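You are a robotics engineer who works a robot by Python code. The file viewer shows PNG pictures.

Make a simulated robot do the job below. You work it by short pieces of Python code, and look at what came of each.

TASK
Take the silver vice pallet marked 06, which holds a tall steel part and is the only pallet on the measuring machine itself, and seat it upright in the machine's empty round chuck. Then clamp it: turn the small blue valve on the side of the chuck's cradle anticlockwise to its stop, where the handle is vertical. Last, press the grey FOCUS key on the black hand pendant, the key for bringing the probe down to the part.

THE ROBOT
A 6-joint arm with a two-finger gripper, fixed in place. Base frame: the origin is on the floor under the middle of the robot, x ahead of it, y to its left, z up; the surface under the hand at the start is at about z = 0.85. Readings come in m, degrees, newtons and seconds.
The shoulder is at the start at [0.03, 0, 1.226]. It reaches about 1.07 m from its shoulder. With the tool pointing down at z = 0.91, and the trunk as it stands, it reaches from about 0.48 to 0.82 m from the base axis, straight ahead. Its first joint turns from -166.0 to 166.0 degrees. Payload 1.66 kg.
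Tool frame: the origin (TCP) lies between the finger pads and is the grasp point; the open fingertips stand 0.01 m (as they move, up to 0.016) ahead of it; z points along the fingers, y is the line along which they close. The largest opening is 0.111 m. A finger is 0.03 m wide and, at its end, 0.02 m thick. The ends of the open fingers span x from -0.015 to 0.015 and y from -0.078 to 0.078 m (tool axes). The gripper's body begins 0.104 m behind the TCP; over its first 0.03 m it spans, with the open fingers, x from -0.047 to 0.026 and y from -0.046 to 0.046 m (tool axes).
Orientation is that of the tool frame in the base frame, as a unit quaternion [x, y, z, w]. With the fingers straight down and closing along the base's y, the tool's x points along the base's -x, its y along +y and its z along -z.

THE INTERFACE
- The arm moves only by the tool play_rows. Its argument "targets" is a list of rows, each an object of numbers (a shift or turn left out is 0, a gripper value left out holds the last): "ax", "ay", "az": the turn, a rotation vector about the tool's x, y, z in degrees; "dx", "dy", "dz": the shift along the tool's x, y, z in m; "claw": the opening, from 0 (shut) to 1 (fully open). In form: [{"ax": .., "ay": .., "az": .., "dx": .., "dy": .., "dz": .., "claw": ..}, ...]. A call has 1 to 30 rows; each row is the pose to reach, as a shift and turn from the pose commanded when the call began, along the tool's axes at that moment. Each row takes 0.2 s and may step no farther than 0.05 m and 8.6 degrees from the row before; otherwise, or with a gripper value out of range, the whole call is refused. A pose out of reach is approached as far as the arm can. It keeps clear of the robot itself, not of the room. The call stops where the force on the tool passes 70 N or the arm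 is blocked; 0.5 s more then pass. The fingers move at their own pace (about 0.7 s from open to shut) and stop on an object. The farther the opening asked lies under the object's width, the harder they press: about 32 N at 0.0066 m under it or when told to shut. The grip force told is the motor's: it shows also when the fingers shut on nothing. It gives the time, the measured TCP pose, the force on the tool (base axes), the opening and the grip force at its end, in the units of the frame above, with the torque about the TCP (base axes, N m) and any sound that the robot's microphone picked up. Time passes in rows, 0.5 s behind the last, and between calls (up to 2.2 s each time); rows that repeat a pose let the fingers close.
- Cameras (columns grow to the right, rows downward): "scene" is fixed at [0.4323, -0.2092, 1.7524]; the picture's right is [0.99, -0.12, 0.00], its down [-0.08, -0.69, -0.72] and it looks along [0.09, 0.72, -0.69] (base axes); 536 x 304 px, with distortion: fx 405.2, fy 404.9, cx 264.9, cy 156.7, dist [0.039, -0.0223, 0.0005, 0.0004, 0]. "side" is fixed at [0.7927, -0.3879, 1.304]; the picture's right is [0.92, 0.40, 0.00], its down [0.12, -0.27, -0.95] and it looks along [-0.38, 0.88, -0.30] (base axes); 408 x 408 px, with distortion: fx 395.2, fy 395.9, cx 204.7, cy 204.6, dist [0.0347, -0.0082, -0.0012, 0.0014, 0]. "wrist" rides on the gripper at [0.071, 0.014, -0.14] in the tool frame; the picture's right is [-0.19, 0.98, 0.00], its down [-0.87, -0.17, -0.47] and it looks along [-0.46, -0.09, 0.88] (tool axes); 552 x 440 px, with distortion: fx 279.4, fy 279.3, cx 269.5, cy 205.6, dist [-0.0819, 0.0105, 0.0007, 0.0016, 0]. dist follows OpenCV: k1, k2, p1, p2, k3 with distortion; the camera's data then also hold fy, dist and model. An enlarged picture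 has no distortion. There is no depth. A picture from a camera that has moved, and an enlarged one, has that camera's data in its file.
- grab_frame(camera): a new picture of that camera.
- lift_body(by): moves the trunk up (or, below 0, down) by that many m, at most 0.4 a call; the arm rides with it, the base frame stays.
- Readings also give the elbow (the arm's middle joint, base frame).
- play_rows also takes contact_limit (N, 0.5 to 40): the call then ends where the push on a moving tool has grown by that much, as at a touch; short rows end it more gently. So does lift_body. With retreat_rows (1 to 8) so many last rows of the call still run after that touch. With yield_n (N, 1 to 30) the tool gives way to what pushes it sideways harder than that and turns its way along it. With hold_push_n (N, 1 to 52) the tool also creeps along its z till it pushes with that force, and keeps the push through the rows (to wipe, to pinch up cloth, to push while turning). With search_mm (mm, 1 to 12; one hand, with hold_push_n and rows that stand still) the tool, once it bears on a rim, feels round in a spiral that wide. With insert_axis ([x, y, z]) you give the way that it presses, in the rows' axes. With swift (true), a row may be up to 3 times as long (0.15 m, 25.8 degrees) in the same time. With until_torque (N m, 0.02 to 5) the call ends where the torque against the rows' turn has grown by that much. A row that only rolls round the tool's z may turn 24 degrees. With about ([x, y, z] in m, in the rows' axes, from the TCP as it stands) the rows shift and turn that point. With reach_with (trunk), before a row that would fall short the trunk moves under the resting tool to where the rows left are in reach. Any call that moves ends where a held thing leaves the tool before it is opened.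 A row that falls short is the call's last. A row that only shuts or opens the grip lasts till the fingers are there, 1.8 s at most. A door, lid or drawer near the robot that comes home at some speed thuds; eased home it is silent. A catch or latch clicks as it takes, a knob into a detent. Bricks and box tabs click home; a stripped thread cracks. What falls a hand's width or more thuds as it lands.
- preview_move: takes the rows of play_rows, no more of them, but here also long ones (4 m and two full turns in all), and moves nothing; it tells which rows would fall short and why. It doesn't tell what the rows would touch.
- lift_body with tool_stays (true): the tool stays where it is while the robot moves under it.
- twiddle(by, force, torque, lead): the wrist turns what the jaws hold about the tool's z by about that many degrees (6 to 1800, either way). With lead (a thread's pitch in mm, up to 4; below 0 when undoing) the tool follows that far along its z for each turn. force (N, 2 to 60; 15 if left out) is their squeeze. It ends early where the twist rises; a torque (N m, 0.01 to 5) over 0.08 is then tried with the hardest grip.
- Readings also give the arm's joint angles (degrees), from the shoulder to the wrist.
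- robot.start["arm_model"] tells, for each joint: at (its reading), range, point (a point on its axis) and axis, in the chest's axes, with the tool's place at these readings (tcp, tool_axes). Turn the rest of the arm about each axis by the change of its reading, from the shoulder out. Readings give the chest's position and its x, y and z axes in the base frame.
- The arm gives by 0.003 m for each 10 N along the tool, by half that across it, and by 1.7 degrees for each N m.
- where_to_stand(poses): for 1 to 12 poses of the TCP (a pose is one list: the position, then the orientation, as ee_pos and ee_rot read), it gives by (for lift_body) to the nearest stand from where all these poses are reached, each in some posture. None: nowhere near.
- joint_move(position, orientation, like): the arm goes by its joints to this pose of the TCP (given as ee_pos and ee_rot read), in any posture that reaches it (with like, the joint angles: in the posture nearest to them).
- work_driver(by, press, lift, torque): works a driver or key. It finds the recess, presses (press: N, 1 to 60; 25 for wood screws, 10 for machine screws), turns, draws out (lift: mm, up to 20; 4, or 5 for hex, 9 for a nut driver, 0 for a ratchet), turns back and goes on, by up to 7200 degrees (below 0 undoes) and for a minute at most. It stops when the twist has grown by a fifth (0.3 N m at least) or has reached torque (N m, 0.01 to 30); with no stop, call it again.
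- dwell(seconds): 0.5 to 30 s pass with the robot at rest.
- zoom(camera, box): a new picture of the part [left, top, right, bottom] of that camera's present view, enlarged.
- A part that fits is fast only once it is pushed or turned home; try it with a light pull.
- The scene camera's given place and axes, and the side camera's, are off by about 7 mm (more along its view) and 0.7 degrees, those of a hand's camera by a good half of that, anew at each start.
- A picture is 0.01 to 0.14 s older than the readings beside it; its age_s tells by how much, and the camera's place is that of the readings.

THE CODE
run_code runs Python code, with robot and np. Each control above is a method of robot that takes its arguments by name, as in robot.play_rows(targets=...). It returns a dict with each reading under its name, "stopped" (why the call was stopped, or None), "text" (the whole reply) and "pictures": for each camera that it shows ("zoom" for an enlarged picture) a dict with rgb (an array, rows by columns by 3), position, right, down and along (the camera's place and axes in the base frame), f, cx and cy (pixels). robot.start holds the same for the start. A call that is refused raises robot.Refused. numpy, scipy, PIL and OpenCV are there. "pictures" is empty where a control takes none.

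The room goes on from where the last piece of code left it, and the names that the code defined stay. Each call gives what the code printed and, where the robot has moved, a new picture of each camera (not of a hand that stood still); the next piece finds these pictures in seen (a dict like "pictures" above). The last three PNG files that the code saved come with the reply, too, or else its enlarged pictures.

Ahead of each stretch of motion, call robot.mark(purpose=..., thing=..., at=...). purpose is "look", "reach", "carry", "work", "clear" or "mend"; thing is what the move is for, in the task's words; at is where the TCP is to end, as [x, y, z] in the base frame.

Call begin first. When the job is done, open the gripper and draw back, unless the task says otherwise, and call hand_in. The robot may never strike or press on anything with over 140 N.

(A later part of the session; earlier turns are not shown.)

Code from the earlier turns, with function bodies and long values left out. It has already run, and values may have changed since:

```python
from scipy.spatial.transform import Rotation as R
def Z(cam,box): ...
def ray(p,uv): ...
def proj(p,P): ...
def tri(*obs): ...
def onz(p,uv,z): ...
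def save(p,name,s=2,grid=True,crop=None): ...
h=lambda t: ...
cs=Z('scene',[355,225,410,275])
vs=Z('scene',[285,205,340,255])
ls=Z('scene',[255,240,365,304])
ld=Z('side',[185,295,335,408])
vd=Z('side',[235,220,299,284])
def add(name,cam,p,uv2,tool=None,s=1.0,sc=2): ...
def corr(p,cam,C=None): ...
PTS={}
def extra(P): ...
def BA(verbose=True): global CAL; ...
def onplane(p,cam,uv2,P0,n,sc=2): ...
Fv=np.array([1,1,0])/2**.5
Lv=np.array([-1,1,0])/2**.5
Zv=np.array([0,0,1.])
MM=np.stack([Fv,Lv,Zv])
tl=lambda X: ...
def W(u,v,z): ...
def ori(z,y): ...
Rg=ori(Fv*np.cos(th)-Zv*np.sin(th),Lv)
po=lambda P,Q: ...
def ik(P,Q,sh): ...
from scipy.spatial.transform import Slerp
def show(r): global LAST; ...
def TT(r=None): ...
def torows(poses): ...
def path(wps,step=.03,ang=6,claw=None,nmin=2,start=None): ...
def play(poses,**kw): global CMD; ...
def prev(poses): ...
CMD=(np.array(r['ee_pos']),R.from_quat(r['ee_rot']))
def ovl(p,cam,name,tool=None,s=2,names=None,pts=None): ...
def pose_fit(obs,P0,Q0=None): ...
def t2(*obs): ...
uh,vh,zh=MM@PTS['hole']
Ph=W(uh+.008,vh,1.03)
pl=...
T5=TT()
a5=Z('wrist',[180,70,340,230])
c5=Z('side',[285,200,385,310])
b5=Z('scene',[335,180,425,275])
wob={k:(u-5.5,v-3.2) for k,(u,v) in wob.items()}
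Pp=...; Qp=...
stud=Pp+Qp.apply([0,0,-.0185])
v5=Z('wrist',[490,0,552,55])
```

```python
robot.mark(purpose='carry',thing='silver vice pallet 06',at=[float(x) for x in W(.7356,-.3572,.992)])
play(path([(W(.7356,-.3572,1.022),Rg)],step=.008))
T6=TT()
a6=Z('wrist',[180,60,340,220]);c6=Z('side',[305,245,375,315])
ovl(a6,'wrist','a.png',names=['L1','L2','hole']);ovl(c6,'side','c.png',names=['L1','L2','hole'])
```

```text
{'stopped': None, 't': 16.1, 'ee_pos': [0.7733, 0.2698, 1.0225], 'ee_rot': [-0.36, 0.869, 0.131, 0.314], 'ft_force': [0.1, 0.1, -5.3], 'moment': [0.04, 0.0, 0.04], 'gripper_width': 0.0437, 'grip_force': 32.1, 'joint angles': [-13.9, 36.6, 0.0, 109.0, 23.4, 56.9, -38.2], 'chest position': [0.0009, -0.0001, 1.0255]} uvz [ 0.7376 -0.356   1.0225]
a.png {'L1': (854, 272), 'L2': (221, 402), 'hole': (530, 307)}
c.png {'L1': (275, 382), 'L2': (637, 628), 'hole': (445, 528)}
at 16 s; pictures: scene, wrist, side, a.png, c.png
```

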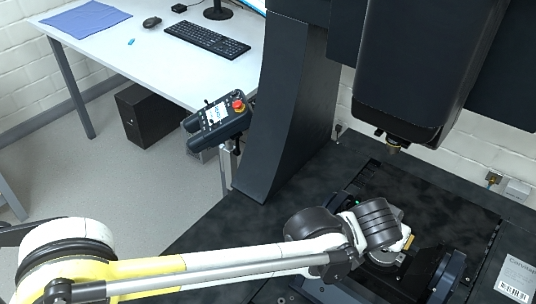

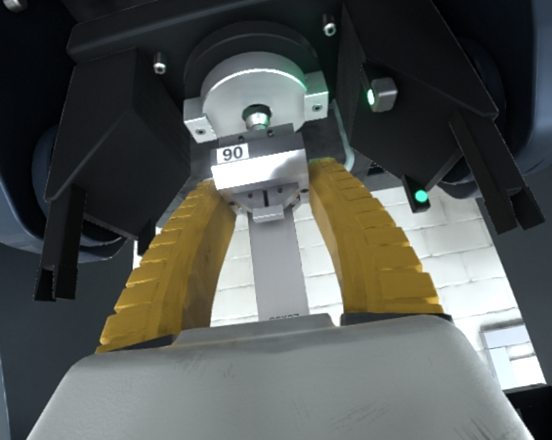

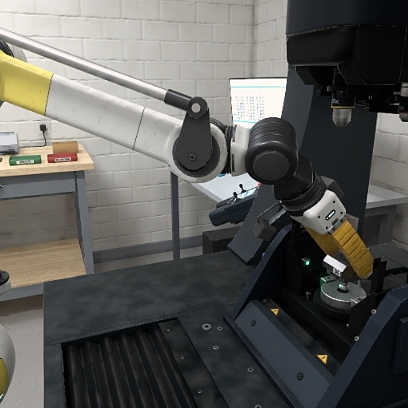

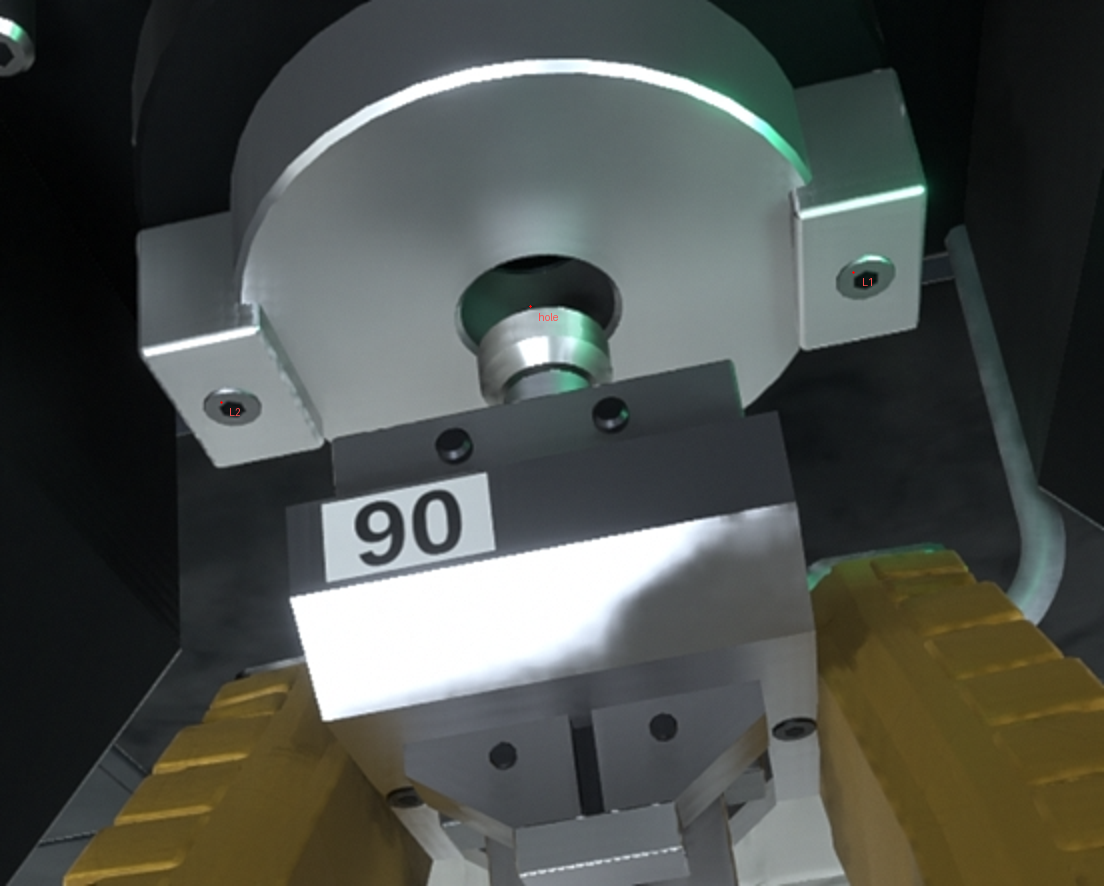

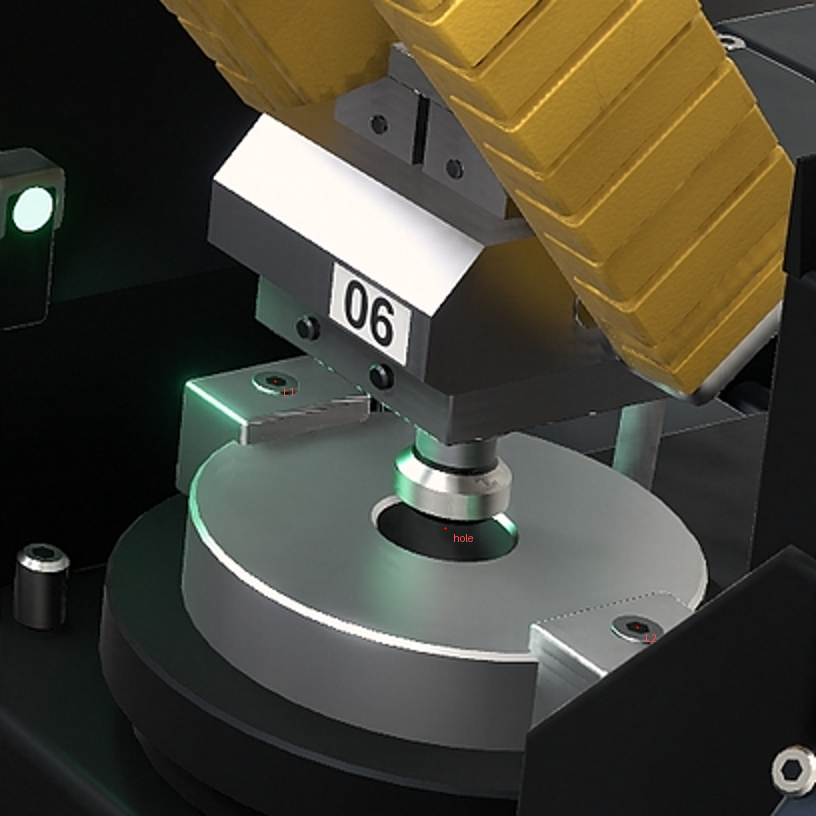

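```python
robot.mark(purpose='carry',thing='silver vice pallet 06',at=[float(x) for x in W(.7354,-.357,.990)])
play([(W(.7354,-.357,z),Rg) for z in(1.017,1.012,1.007,1.002,.998,.995,.993,.9915,.990,.9885)],contact_limit=9)
print(LAST['text'])
a7=Z('wrist',[170,80,350,250]);c7=Z('side',[305,245,375,315])
ovl(a7,'wrist','a.png',names=['L1','L2','hole']);ovl(c7,'side','c.png',names=['L1','L2','hole'])
```

```text
{'stopped': "stopped in row 10: the force on the tool changed by as much as was asked; the commanded pose now lies on the row's line, as far along as the tool got", 't': 18.6, 'ee_pos': [0.7744, 0.2695, 0.9926], 'ee_rot': [-0.36, 0.869, 0.131, 0.314], 'ft_force': [0.2, -1.4, -2.6], 'moment': [0.01, -0.02, -0.04], 'gripper_width': 0.0437, 'grip_force': 32.0, 'joint angles': [-13.8, 38.1, 0.0, 113.0, 23.5, 56.9, -38.2], 'chest position': [0.0008, -0.0002, 1.0254]} uvz [ 0.7381 -0.357   0.9926]
t: 18.6
ee_pos: [0.7744, 0.2695, 0.9926]
ee_rot: [-0.36, 0.869, 0.131, 0.314]
ft_force: [0.2, -1.4, -2.6]
moment: [0.01, -0.02, -0.04]
gripper_width: 0.0437
grip_force: 32.0
joint angles: [-13.8, 38.1, 0.0, 113.0, 23.5, 56.9, -38.2]
elbow: [0.2565, 0.0539, 1.3181]
joints allow a turn about the tool's z of: [210.0, -130.0]
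trunk travel left (down, up): [-0.023, 0.567]
chest position: [0.0008, -0.0002, 1.0254]
chest axes: [[1.0, 0.0, -0.0002], [0.0, 1.0, 0.0], [0.0002, 0.0, 1.0]]
stopped in row 10: the force on the tool changed by as much as was asked; the commanded pose now lies on the row's line, as far along as the tool got
a.png {'L1': (891, 329), 'L2': (255, 452), 'hole': (565, 357)}
c.png {'L1': (275, 382), 'L2': (637, 628), 'hole': (445, 528)}
at 19 s; pictures: scene, wrist, side, a.png, c.png
```

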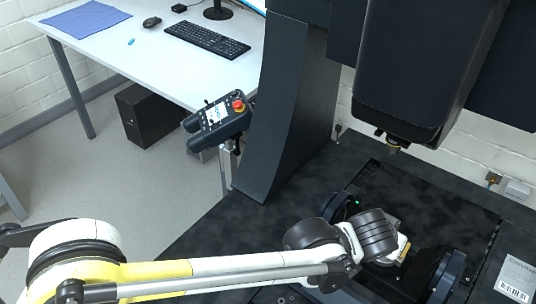

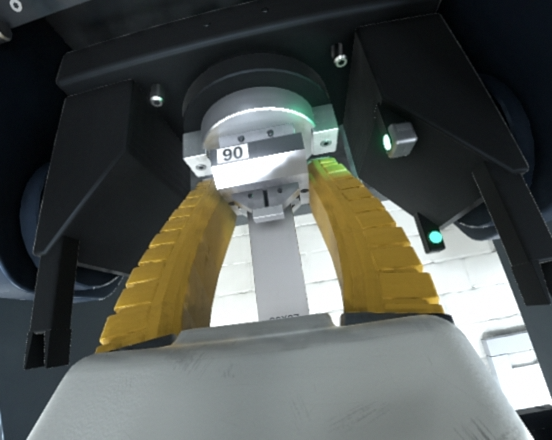

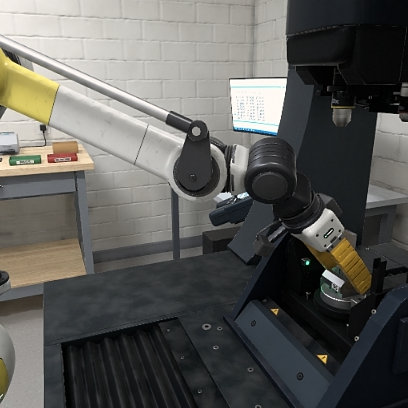

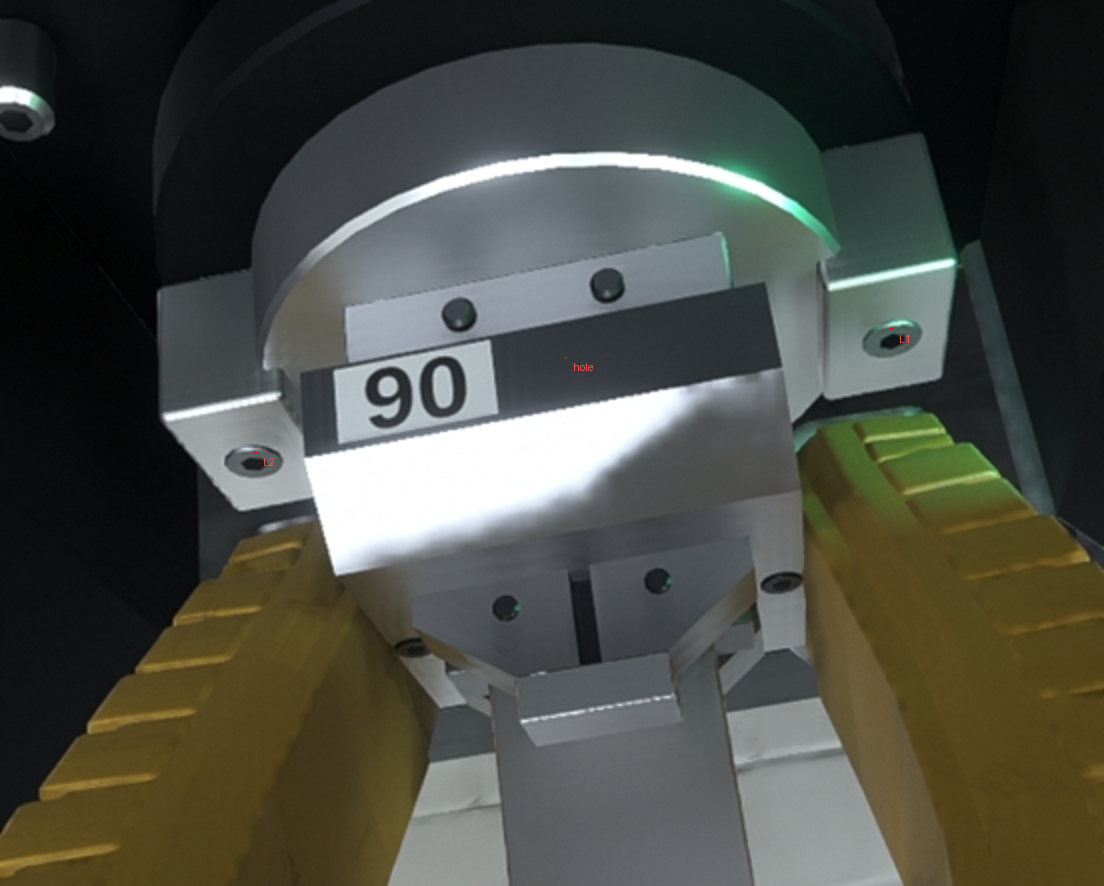

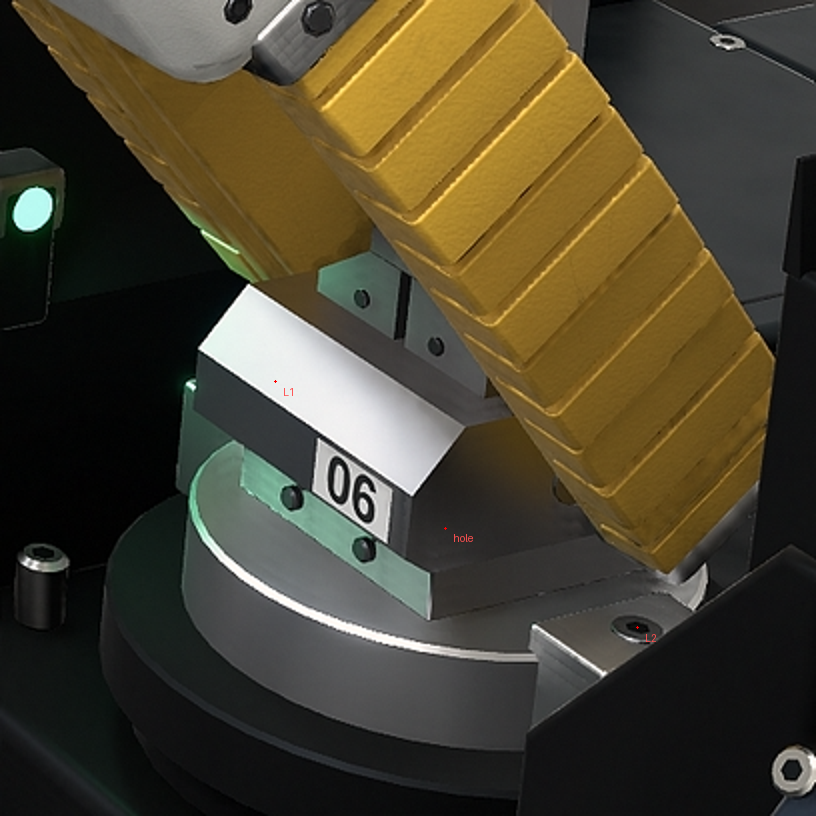

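```python
wob={'E':(337,575),'F':(800,491),'G':(305,458),'H':(783,367),'I':(439,707),'J':(805,645),'S1':(415,648),'S2':(782,583)}
wob={k:(u+.5,v-9.5) for k,(u,v) in wob.items()}
Pp,Qp=pose_fit([('wrist',a7,wob),('side',c7,{'E':(463,426),'F':(249,284),'G':(414,496),'H':(197,349)})],W(.729,-.357,.96))
Rv=ori(-Lv,-Zv)
print(np.degrees((Rg.inv()*Rv).magnitude()))
print('vtip',MM@PTS['vtip'])
for uv in[(494,264),(527,246),(560,255),(585,279),(552,302),(519,289)]:
    print('valve top',(MM@onplane(vs,'scene',uv,[0,0,.9765],Zv)).round(4))
for uv in[(575,140),(588,215),(605,232),(600,70)]:
    print('cap',(MM@onplane(vs,'scene',uv,[0,0,1.0],Zv)).round(4))
sl=Slerp([0,1],R.concatenate([Rg,Rv]))
u0,v0,z0=MM@CMD[0]
pl=path([(W(.69,v0,1.035),Rg),(W(.62,v0+.005,1.06),sl(.05)),(W(.575,-.28,1.06),sl(.3)),(W(.59,-.17,1.02),sl(.68)),(W(.668,-.145,.974),Rv)],step=.035,ang=6.8)
prev(pl)
for p in pl: print((MM@p[0]).round(3),ik(p[0],p[1],1.0255))
```

```text
rms 0.75 uvz [ 0.7295 -0.3577  0.9628] rot FLZ [ 0.23 -0.13 -0.18]
96.71771346418043
vtip [ 0.66402194 -0.19756391  0.97230981]
valve top [ 0.6664 -0.1963  0.9765]
valve top [ 0.6737 -0.199   0.9765]
valve top [ 0.6758 -0.2051  0.9765]
valve top [ 0.674  -0.2118  0.9765]
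valve top [ 0.6657 -0.2098  0.9765]
valve top [ 0.6644 -0.2032  0.9765]
cap [ 0.684  -0.2008  1.    ]
cap [ 0.6708 -0.2121  1.    ]
cap [ 0.6694 -0.2167  1.    ]
cap [ 0.701  -0.1955  1.    ]
21 every row is in reach
[ 0.733 -0.357  0.999] [-13.6  37.3 112.5  75.2  23.5  56.9]
[ 0.722 -0.357  1.011] [-13.1  35.2 111.9  76.7  23.8  57.1]
[ 0.703 -0.357  1.026] [-12.2  32.  111.2  79.2  24.4  57.3]
[ 0.675 -0.357  1.042] [-11.2  27.4 110.9  83.5  24.   57.4]
[ 0.639 -0.354  1.056] [-10.2  21.6 110.9  89.2  22.2  57. ]
[ 0.614 -0.35   1.06 ] [-10.6  17.4 111.5  94.   18.   55.6]
[ 0.596 -0.334  1.06 ] [-14.   13.1 112.6  99.5   8.1  53. ]
[ 0.582 -0.31   1.06 ] [-18.9   9.2 113.7 104.5  -3.6  51.8]
[ 0.575 -0.286  1.06 ] [-24.6   7.2 114.9 107.7 -16.1  52.8]
[ 0.575 -0.264  1.059] [-30.5   7.5 116.6 109.1 -27.8  56. ]
[ 0.577 -0.241  1.054] [-36.5   9.2 119.2 110.  -38.   61.3]
[ 0.579 -0.217  1.046] [-42.1  12.5 122.5 110.1 -46.4  67.7]
[ 0.583 -0.195  1.036] [-47.   16.9 126.2 109.2 -53.5  74.5]
[ 0.587 -0.178  1.027] [-50.7  22.1 129.7 107.5 -59.6  80.8]
[ 0.592 -0.168  1.018] [-53.2  27.7 132.8 105.1 -65.2  86.3]
[ 0.602 -0.16   1.008] [-54.9  34.  135.2 101.2 -70.8  91. ]
[ 0.618 -0.153  0.999] [-55.9  41.  136.6  95.6 -76.4  95. ]
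[ 0.637 -0.148  0.989] [-56.3  47.8 136.9  89.1 -81.8  98. ]
[ 0.652 -0.146  0.982] [-56.3  53.1 136.6  83.5 -85.9  99.7]
[ 0.663 -0.145  0.976] [-56.2  56.6 136.2  79.6 -88.7 100.7]
[ 0.668 -0.145  0.974] [-56.   58.3 135.9  77.6 -90.  101. ]
at 19 s; pictures: scene, wrist, side
```

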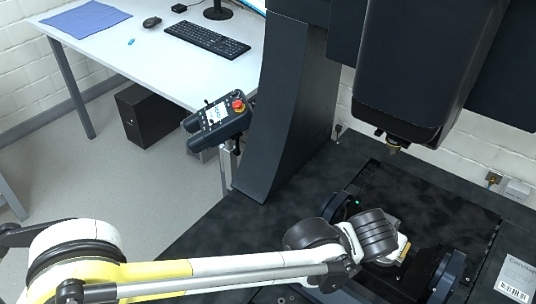

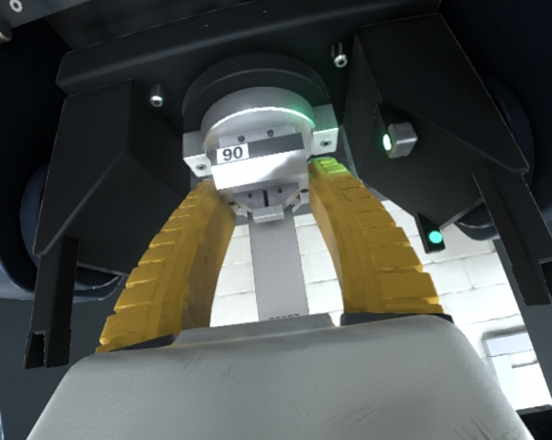

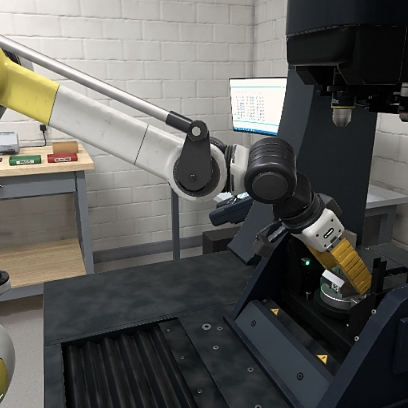

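```python
Pb=W(.64,v0,1.058)
robot.mark(purpose='clear',thing='silver vice pallet 06',at=[float(x) for x in Pb])
P0,Q0=CMD
play([(P0,Q0,.56)]+path([(W(.70,v0,1.032),Rg),(Pb,Rg)],step=.022))
print('err',MM@(np.array(LAST['ee_pos'])-CMD[0]))
if not LAST['stopped']:
    robot.mark(purpose='reach',thing='small blue valve',at=[float(x) for x in W(.668,-.2,.973)])
    play(path([(W(.58,-.29,1.06),sl(.25)),(W(.59,-.17,1.02),sl(.66)),(W(.668,-.15,.973),Rv)],step=.035,ang=6.8,claw=(.56,.33)))
T8=TT()
a8=Z('wrist',[170,70,360,250]);c8=Z('side',[195,205,300,300]);b8=Z('scene',[260,180,350,260])
ovl(a8,'wrist','a.png');ovl(b8,'scene','b.png',T8);ovl(c8,'side','c.png',T8)
```

```text
{'stopped': None, 't': 20.9, 'ee_pos': [0.7028, 0.1985, 1.0558], 'ee_rot': [-0.361, 0.867, 0.13, 0.318], 'ft_force': [0.7, -0.2, 0.7], 'moment': [0.02, 0.02, 0.01], 'gripper_width': 0.0622, 'grip_force': 1.3, 'joint angles': [-8.6, 22.3, 0.0, 111.1, 26.4, 58.6, -44.0], 'chest position': [0.0007, -0.0002, 1.0255]} uvz [ 0.6373 -0.3566  1.0558]
err [-0.00268466  0.00042426 -0.0022    ]
{'stopped': None, 't': 25.0, 'ee_pos': [0.5769, 0.366, 0.9728], 'ee_rot': [0.27, -0.653, 0.653, -0.272], 'ft_force': [-0.1, 0.1, -0.6], 'moment': [-0.02, 0.02, 0.01], 'gripper_width': 0.0372, 'grip_force': 1.7, 'joint angles': [-55.7, 58.2, 0.0, 136.5, -90.1, 100.6, 0.1], 'chest position': [0.0006, -0.0002, 1.0255]} uvz [ 0.6667 -0.1491  0.9728]
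a.png {'L1': (651, 557), 'L1a': (648, 526), 'L1b': (645, 504), 'L1c': (661, 586), 'L1d': (662, 606), 'L2': (639, 455), 'L2a': (637, 427), 'L2b': (651, 499), 'hole': (663, 501), 'm11': (804, 99), 'm12': (763, 444), 'm4': (942, 194), 'm5': (902, 166), 'vtip': (578, 499)}
b.png {'L1': (1022, 447), 'L1a': (984, 463), 'L1b': (1026, 488), 'L1c': (1062, 435), 'L1d': (1019, 413), 'col': (208, 197), 'f1': (133, 42), 'f2': (166, 12), 'g1': (102, 47), 'm12': (915, 547), 't1': (423, 156), 't2': (477, 99), 'vtip': (566, 372), 'g3': (44, 14)}
c.png {'col': (404, 510), 'down': (294, 22), 'f1': (245, 82), 'f2': (295, 75), 'g1': (214, 80), 'g2': (305, 68), 'm4': (541, 780), 'reset': (259, 22), 't1': (407, 89), 't2': (499, 77), 'vtip': (529, 423), 'g3': (182, 60), 'g4': (272, 46)}
at 25 s; pictures: scene, wrist, side, a.png, b.png, c.png
```

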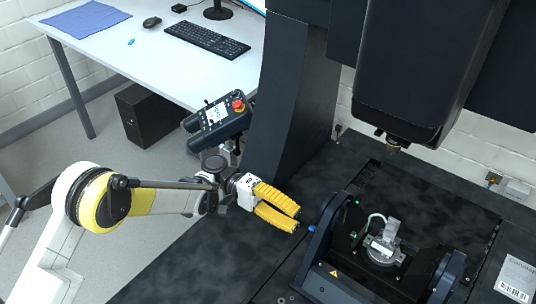

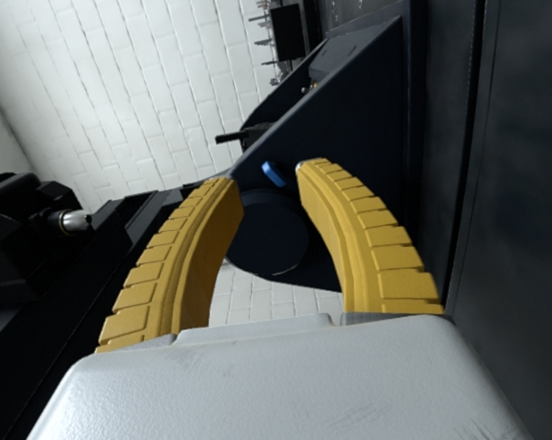

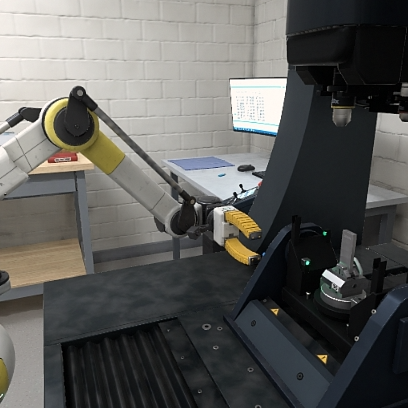

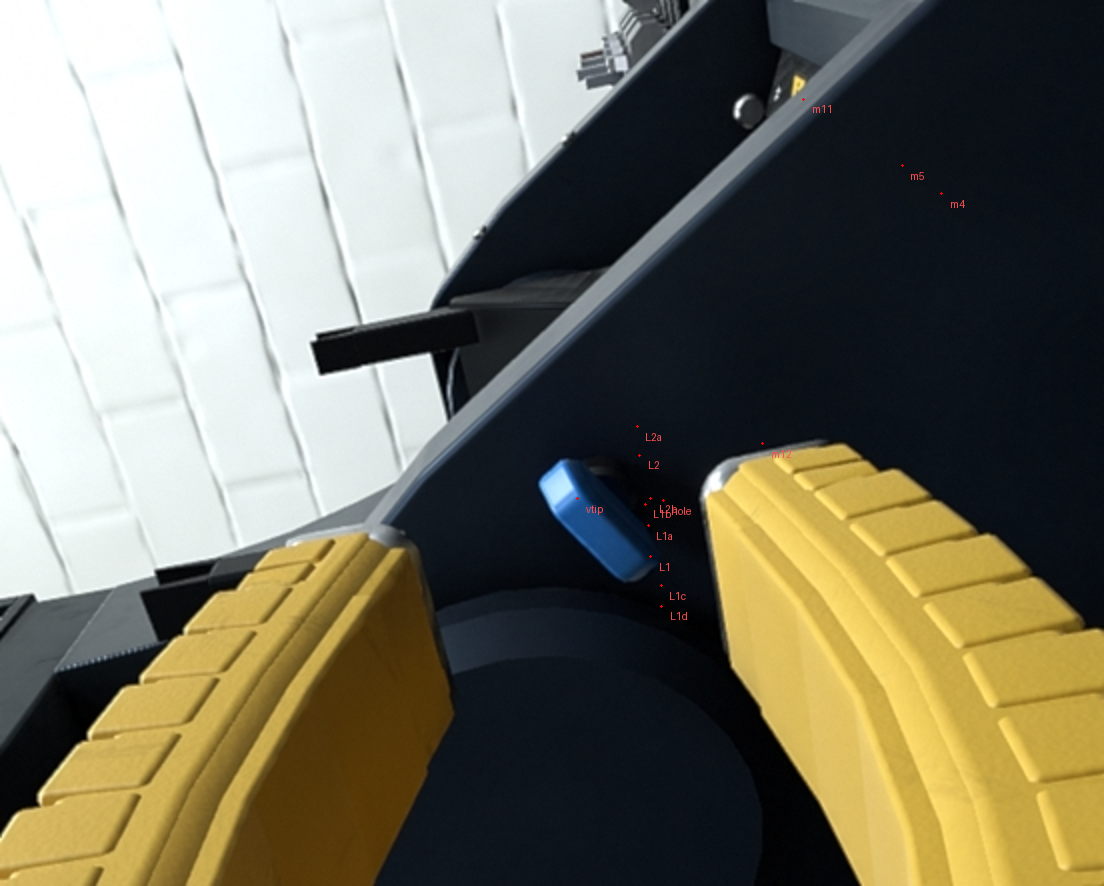

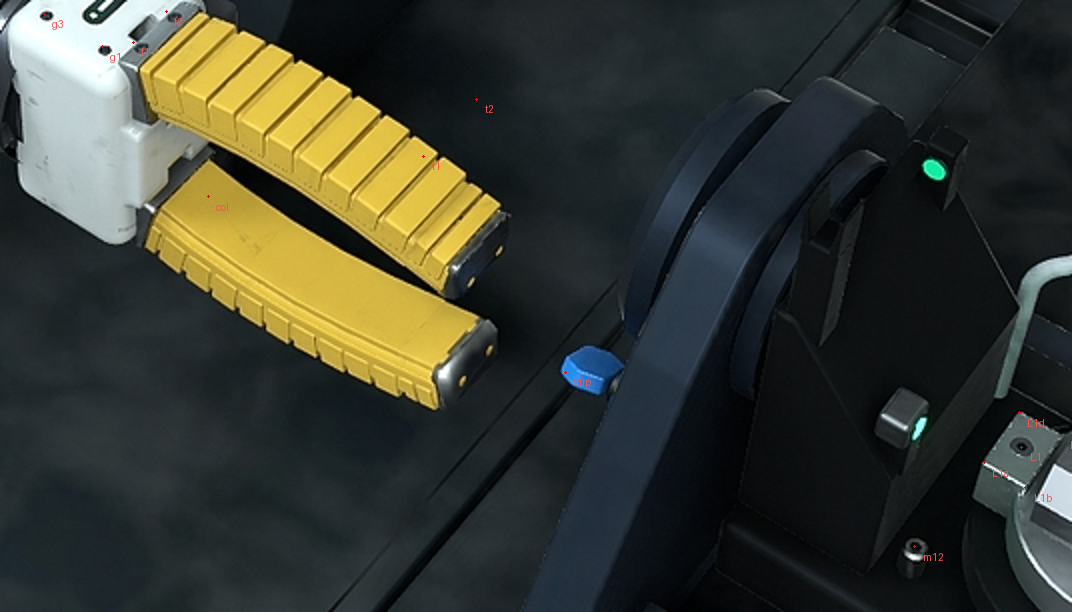

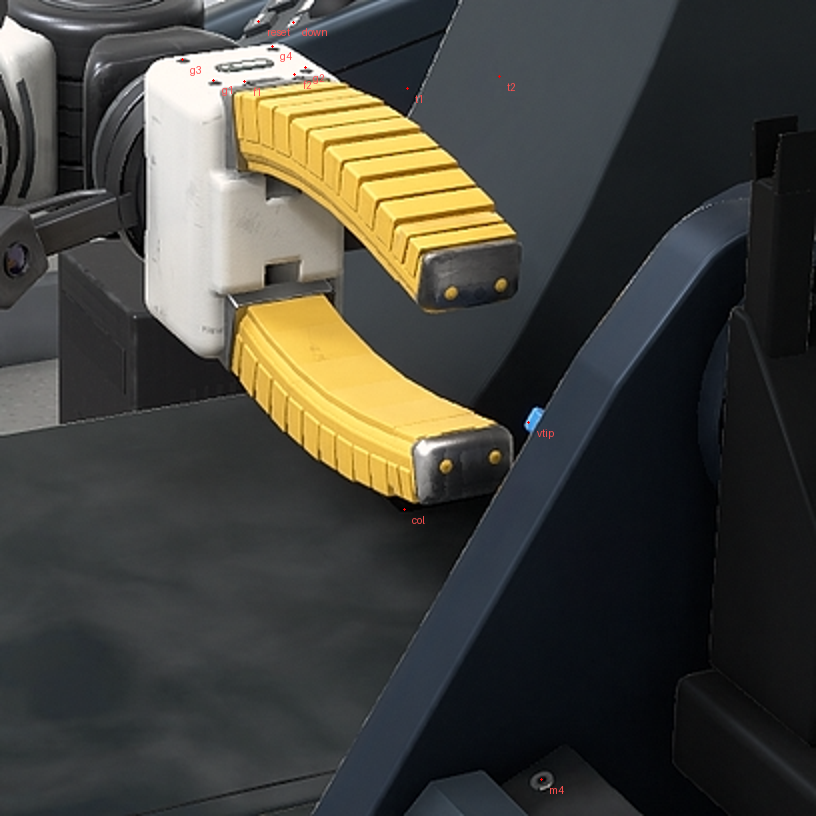

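```python
a9=Z('wrist',[238,145,312,205]);b9=Z('scene',[296,215,326,241]);a10=Z('wrist',[205,140,335,290])
def br(p,g=.5):
    q=dict(p);q['rgb']=(255*(p['rgb']/255.)**g).astype(np.uint8);return q
save(br(a9,.6),'a.png');save(br(b9,.7),'b.png');save(br(a10),'c.png')
```

```text
at 25 s; pictures: a.png, b.png, c.png
```

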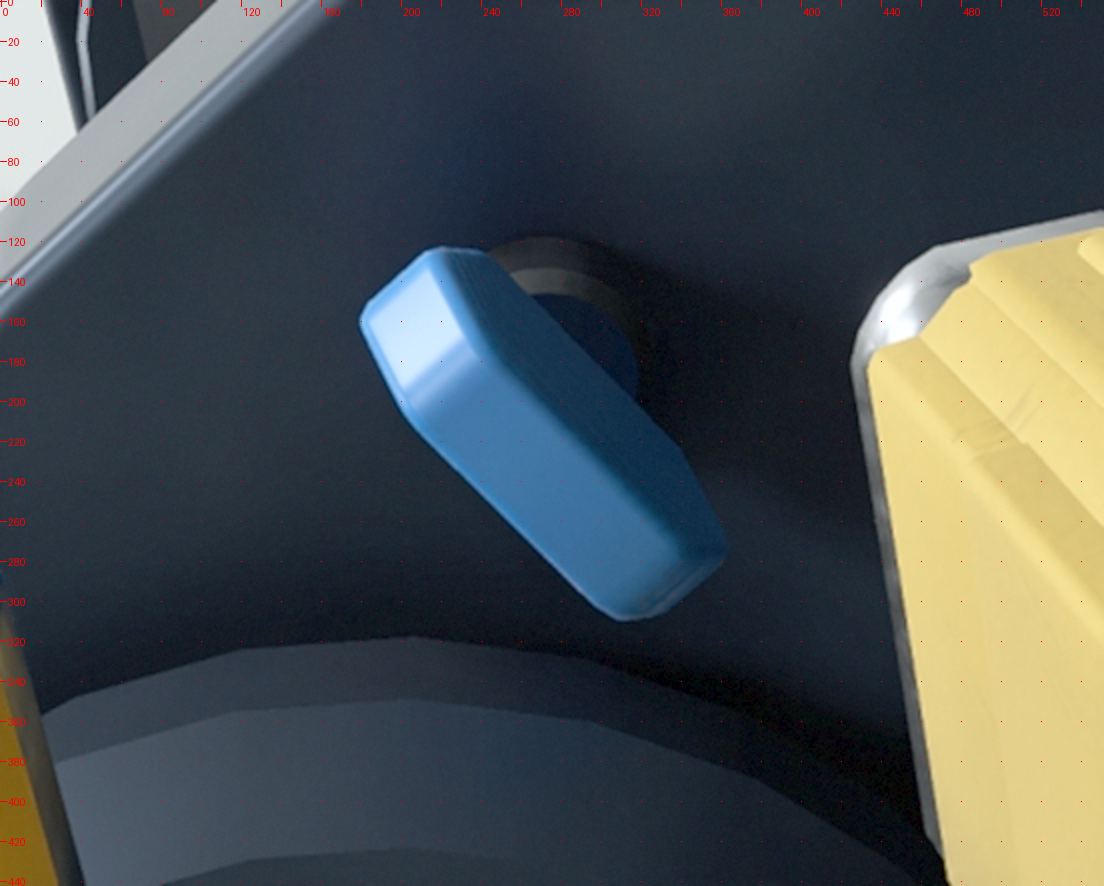

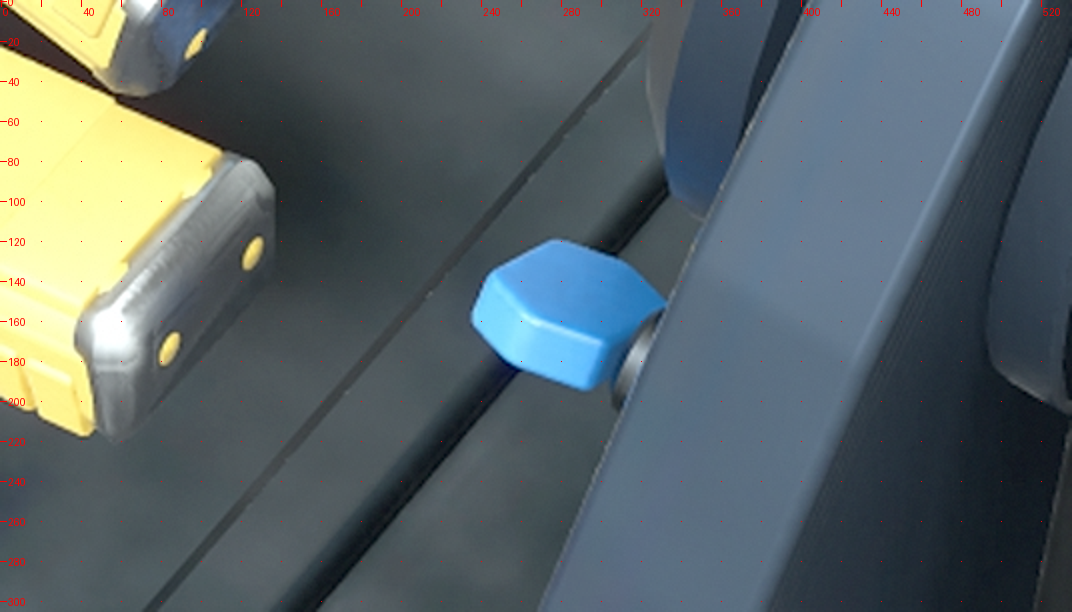

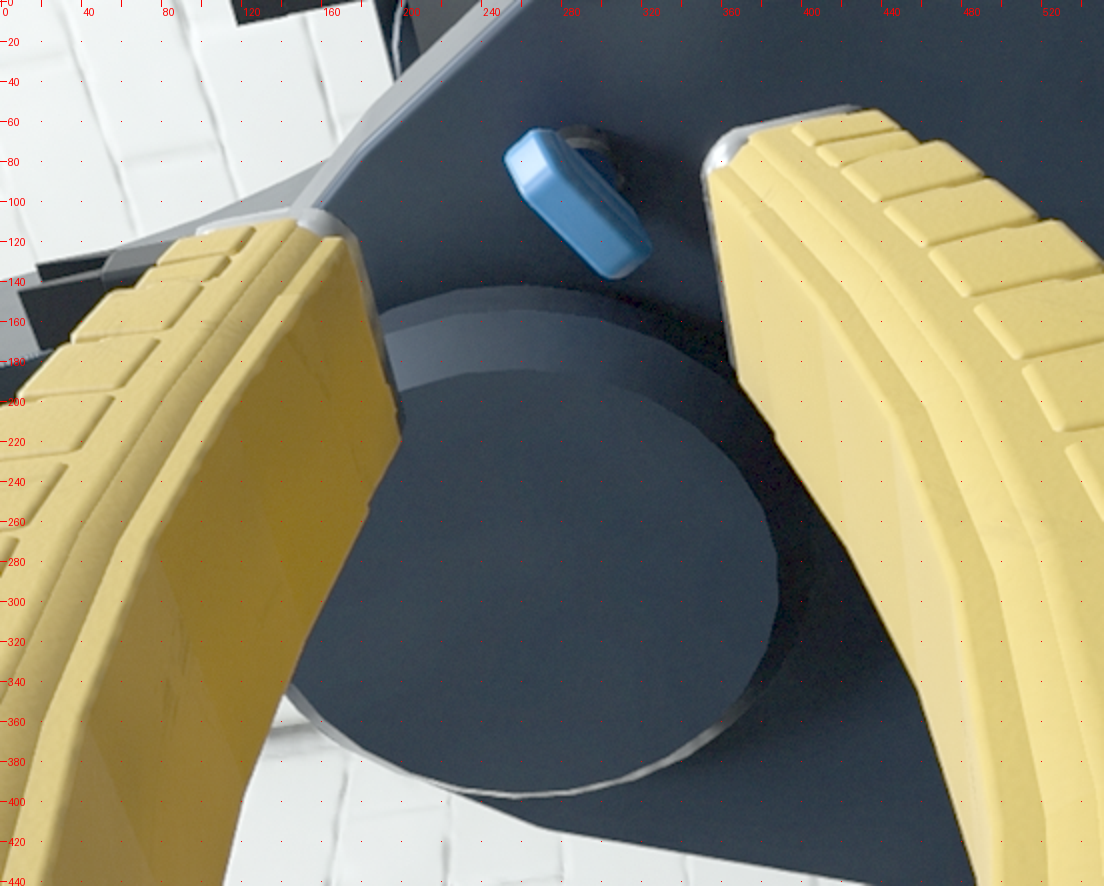

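```python
print(t2(('wrist',a9,(362,318)),('scene',b9,(524,319))))
print(t2(('wrist',a9,(408,415)),('scene',b9,(490,275))))
print(t2(('wrist',a9,(598,606)),('scene',b9,(553,240))))
print(t2(('wrist',v5,(1012-15,195-9)),('scene',b9,(490,275))),t2(('wrist',v5,(935-15,200-9)),('scene',b9,(524,319))))
for vv in(-.197,):
    q=[MM@onplane(a9,'wrist',uv,W(0,vv,0),Lv) for uv in[(408,415),(487,352),(598,606),(677,540)]]
    print(np.round(q,4),np.mean(q,0),[np.degrees(np.arctan2(*(q[i]-q[i+2])[[2,0]]*[1,-1])) for i in(0,1)],np.linalg.norm(q[0]-q[1]))
def circ(P):
    P=np.array(P)[:,[0,2]];A=np.c_[2*P,np.ones(len(P))];s=np.linalg.lstsq(A,(P**2).sum(1),rcond=None)[0];return s[:2].round(4),np.sqrt(s[2]+s[:2]@s[:2]).round(4)
print('stem',circ([MM@onplane(a9,'wrist',uv,W(0,-.2184,0),Lv) for uv in[(490,250),(545,236),(600,247),(640,285),(656,340)]]))
print('capbase',circ([MM@onplane(a9,'wrist',uv,W(0,-.2184,0),Lv) for uv in[(78,696),(240,650),(415,637),(590,660),(755,715)]]))
for vv in(-.195,-.2,-.205):
    print('capface',vv,circ([MM@onplane(a10,'wrist',uv,W(0,vv,0),Lv) for uv in[(400,390),(520,369),(660,400),(745,475),(778,580),(750,695),(620,775),(520,793),(370,755),(290,685)]]))
print('knee',(proj(corr(a8,'wrist'),W(.664,-.2184,.9985))+.5)*2)
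for uv in[(870,365),(945,860),(1100,215)]: print((T8[1].T@(onplane(a9,'wrist',uv,T8[0]+T8[1]@[0,0,.011],T8[1][:,2])-T8[0])).round(4))
for us,ud in[((462,381),(446,467)),((490,351),(495,457)),((470,282),(451,293)),((499,250),(501,285))]:
    X,e=t2(('scene',b8,us),('side',c8,ud));print('dots',(T8[1].T@(MM.T@X-T8[0])).round(4),e)
```

```text
(array([ 0.6624, -0.2028,  0.978 ]), [0.0002, 0.0002])
(array([ 0.6659, -0.1966,  0.9762]), [0.0003, 0.0003])
(array([ 0.6782, -0.1968,  0.9688]), [0.0004, 0.0004])
(array([ 0.6665, -0.1964,  0.9759]), [0.0001, 0.0001]) (array([ 0.663 , -0.2029,  0.9787]), [0.0007, 0.0007])
[[ 0.6658 -0.197   0.9761]
 [ 0.6632 -0.197   0.9715]
 [ 0.678  -0.197   0.9686]
 [ 0.6751 -0.197   0.9639]] [ 0.67053608 -0.197       0.97002039] [np.float64(31.53345084339881), np.float64(32.48507421010244)] 0.005236250930618005
stem (array([0.6711, 0.9697]), np.float64(0.0061))
capbase (array([0.7331, 0.9909]), np.float64(0.0468))
capface -0.195 (array([0.7251, 0.9891]), np.float64(0.0374))
capface -0.2 (array([0.7286, 0.99  ]), np.float64(0.0383))
capface -0.205 (array([0.7321, 0.9908]), np.float64(0.0393))
knee [[427.43133691 482.44101422]]
[0.0137 0.0192 0.011 ]
[-0.0094  0.0191  0.011 ]
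[0.0183 0.0292 0.011 ]
dots [0.0085 0.0261 0.0158] [0.0, 0.0]
dots [-0.006   0.0256  0.0166] [0.0, 0.0]
dots [ 0.0087 -0.0244  0.0159] [0.0001, 0.0001]
dots [-0.0065 -0.0244  0.016 ] [0.0001, 0.0001]
at 25 s; pictures: none, as the robot has not moved
```

```python
b10=Z('scene',[268,192,322,238]);c10=Z('side',[226,218,276,268]);a11=Z('wrist',[285,145,365,225])
save(b10,'a.png');save(c10,'b.png');save(a11,'c.png')
tl8=lambda X:(T8[1].T@(X-T8[0])).round(4)
for uv in[(160,120),(250,165),(330,215),(390,258),(443,296),(165,215),(230,275),(300,315),(380,348),(438,368),(147,245),(205,300),(292,352),(372,385),(437,408)]:
    print(uv,tl8(onplane(b8,'scene',uv,T8[0]+T8[1]@[.0155,0,0],T8[1][:,0])))
for vv in(-.208,-.2114,-.214):
    print('capmid',vv,[np.hypot(*((MM@onplane(a9,'wrist',uv,W(0,vv,0),Lv))[[0,2]]-[.7288,.99])).round(4) for uv in[(235,712),(410,699),(590,722),(760,780)]])
print([np.hypot(*((MM@onplane(a9,'wrist',uv,W(0,-.2184,0),Lv))[[0,2]]-[.7288,.99])).round(4) for uv in[(240,650),(415,637),(590,660),(755,715)]])
```

```text
(160, 120) [ 0.0155 -0.024  -0.0984]
(250, 165) [ 0.0155 -0.0281 -0.0625]
(330, 215) [ 0.0155 -0.027  -0.0316]
(390, 258) [ 0.0155 -0.0235 -0.0089]
(443, 296) [ 0.0155 -0.0205  0.0109]
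(165, 215) [ 0.0155  0.0229 -0.0974]
(230, 275) [ 0.0155  0.0335 -0.0706]
(300, 315) [ 0.0155  0.0319 -0.0421]
(380, 348) [ 0.0155  0.0236 -0.0108]
(438, 368) [0.0155 0.0158 0.011 ]
(147, 245) [ 0.0155  0.0449 -0.1056]
(205, 300) [ 0.0155  0.0553 -0.0811]
(292, 352) [ 0.0155  0.0541 -0.045 ]
(372, 385) [ 0.0155  0.0452 -0.0132]
(437, 408) [0.0155 0.0363 0.0117]
capmid -0.208 [np.float64(0.0434), np.float64(0.0434), np.float64(0.0434), np.float64(0.0436)]
capmid -0.2114 [np.float64(0.0418), np.float64(0.0417), np.float64(0.0418), np.float64(0.0422)]
capmid -0.214 [np.float64(0.0406), np.float64(0.0405), np.float64(0.0406), np.float64(0.0412)]
[np.float64(0.0424), np.float64(0.0424), np.float64(0.0424), np.float64(0.0429)]
at 25 s; pictures: a.png, b.png, c.png
```

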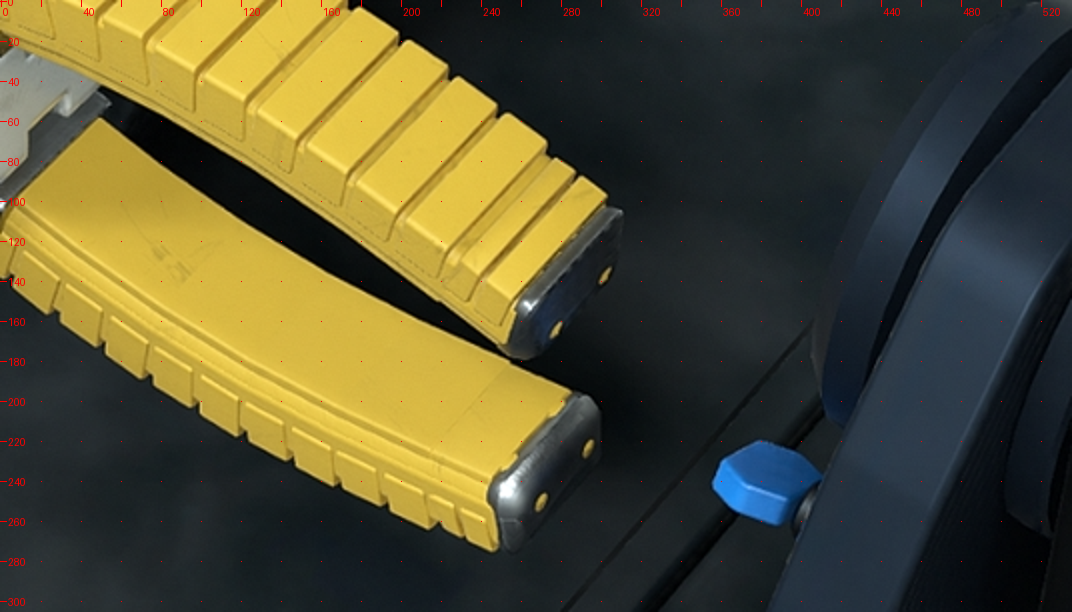

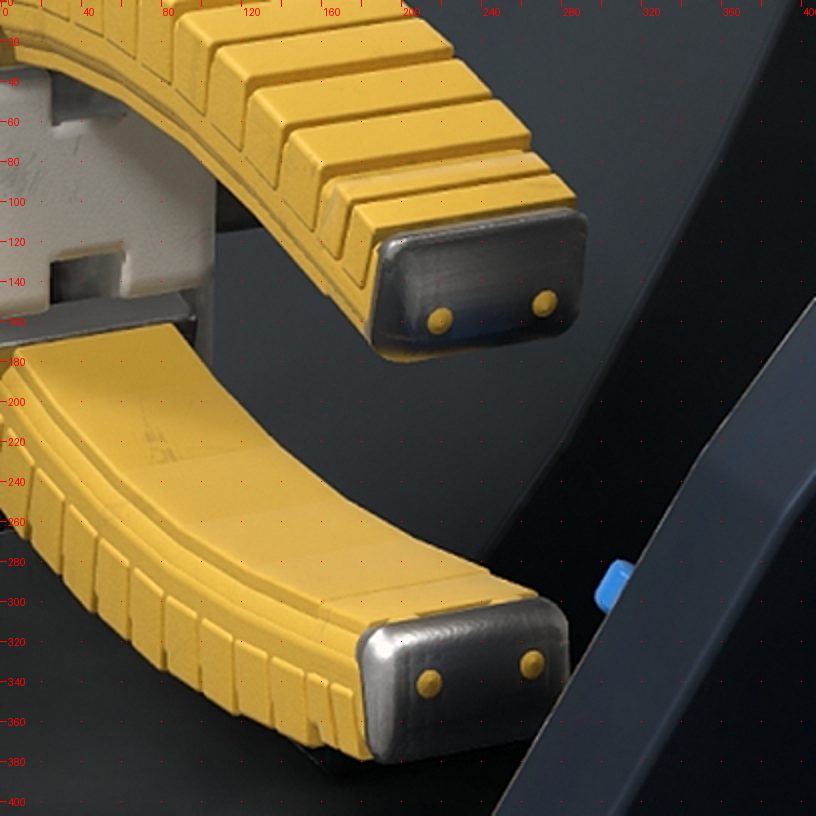

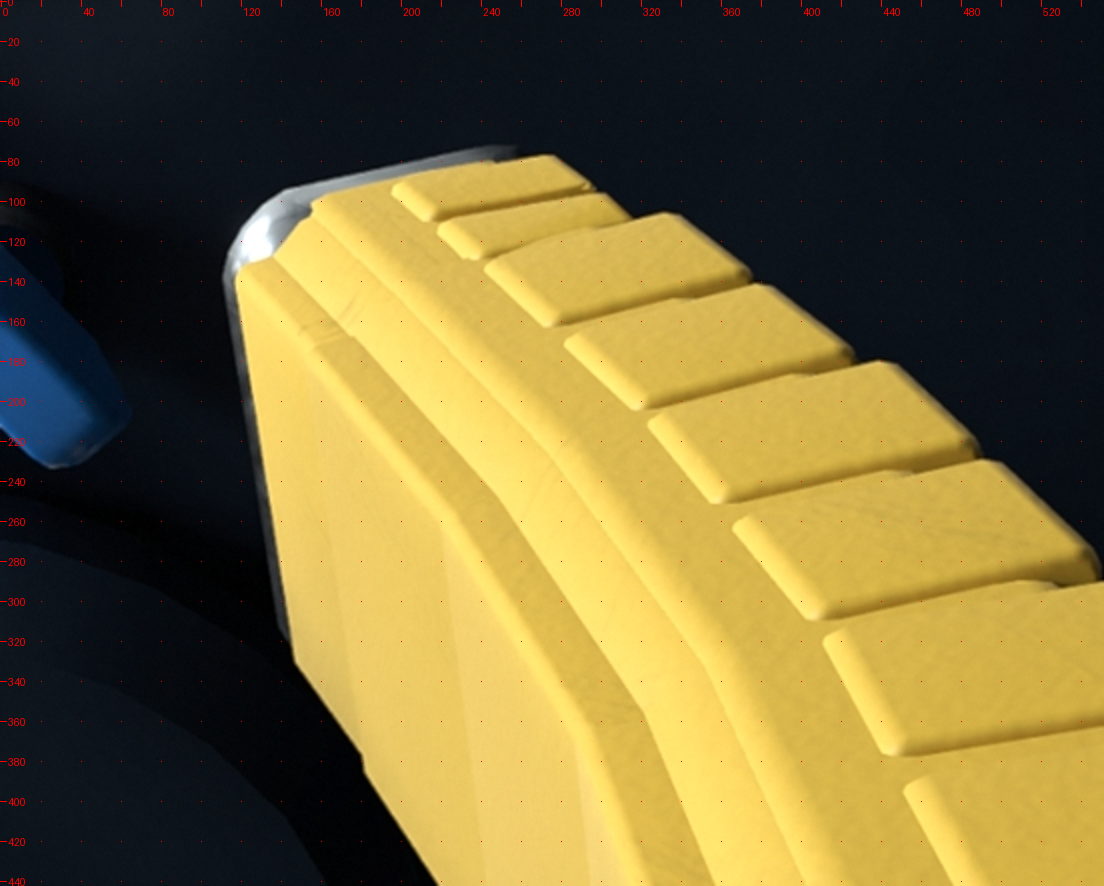

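```python
VU,VZ=.6708,.9702
def vpose(al,be,gap=0,v=-.1965):
    a=np.radians(al-13);Q=Rv*R.from_euler('z',be,degrees=True)
    c=W(VU-.0113*np.cos(a),v,VZ+.0113*np.sin(a))
    return (c-Q.apply([-.015-gap,-.011,0]),Q)
p0=vpose(32,42,.004)
print(MM@p0[0],MM@p0[1].as_matrix())
pl=path([vpose(32,42,.005,-.174),p0],step=.009,ang=7)
pl=[(p,q,max(0,.33-.1*(i+1))) for i,(p,q,_) in enumerate(pl)]
prev(pl+[vpose(90,-8)])
robot.mark(purpose='reach',thing='small blue valve',at=[float(x) for x in p0[0]])
play(pl);print('err',MM@(np.array(LAST['ee_pos'])-CMD[0]))
T9=TT()
def vlook():
    global av,bv,cv
    av=Z('wrist',[190,120,350,280]);bv=Z('scene',[282,203,336,249]);cv=Z('side',[230,225,284,279])
    save(br(av,.6),'a.png');save(br(bv,.8),'b.png');save(cv,'c.png')
vlook()
```

```text
[ 0.65335633 -0.1965      0.95299085] [[-7.43144825e-01  6.69130606e-01  1.21168839e-16]
 [ 2.32516978e-17  3.33110392e-17 -1.00000000e+00]
 [-6.69130606e-01 -7.43144825e-01  5.55111512e-17]]
12 every row is in reach
{'stopped': None, 't': 27.7, 'ee_pos': [0.5995, 0.3217, 0.9529], 'ee_rot': [-0.018, 0.706, -0.511, 0.49], 'ft_force': [0.3, -0.2, -0.5], 'moment': [0.02, 0.0, 0.0], 'gripper_width': 0.0001, 'grip_force': 22.8, 'joint angles': [-51.8, 58.2, 0.0, 141.5, -90.1, 96.6, 42.3], 'chest position': [0.0006, -0.0002, 1.0255]} uvz [ 0.6514 -0.1964  0.9529]
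err [-1.96955825e-03  6.57361864e-05 -9.08455443e-05]
at 28 s; pictures: scene, wrist, side, a.png, b.png, c.png
```

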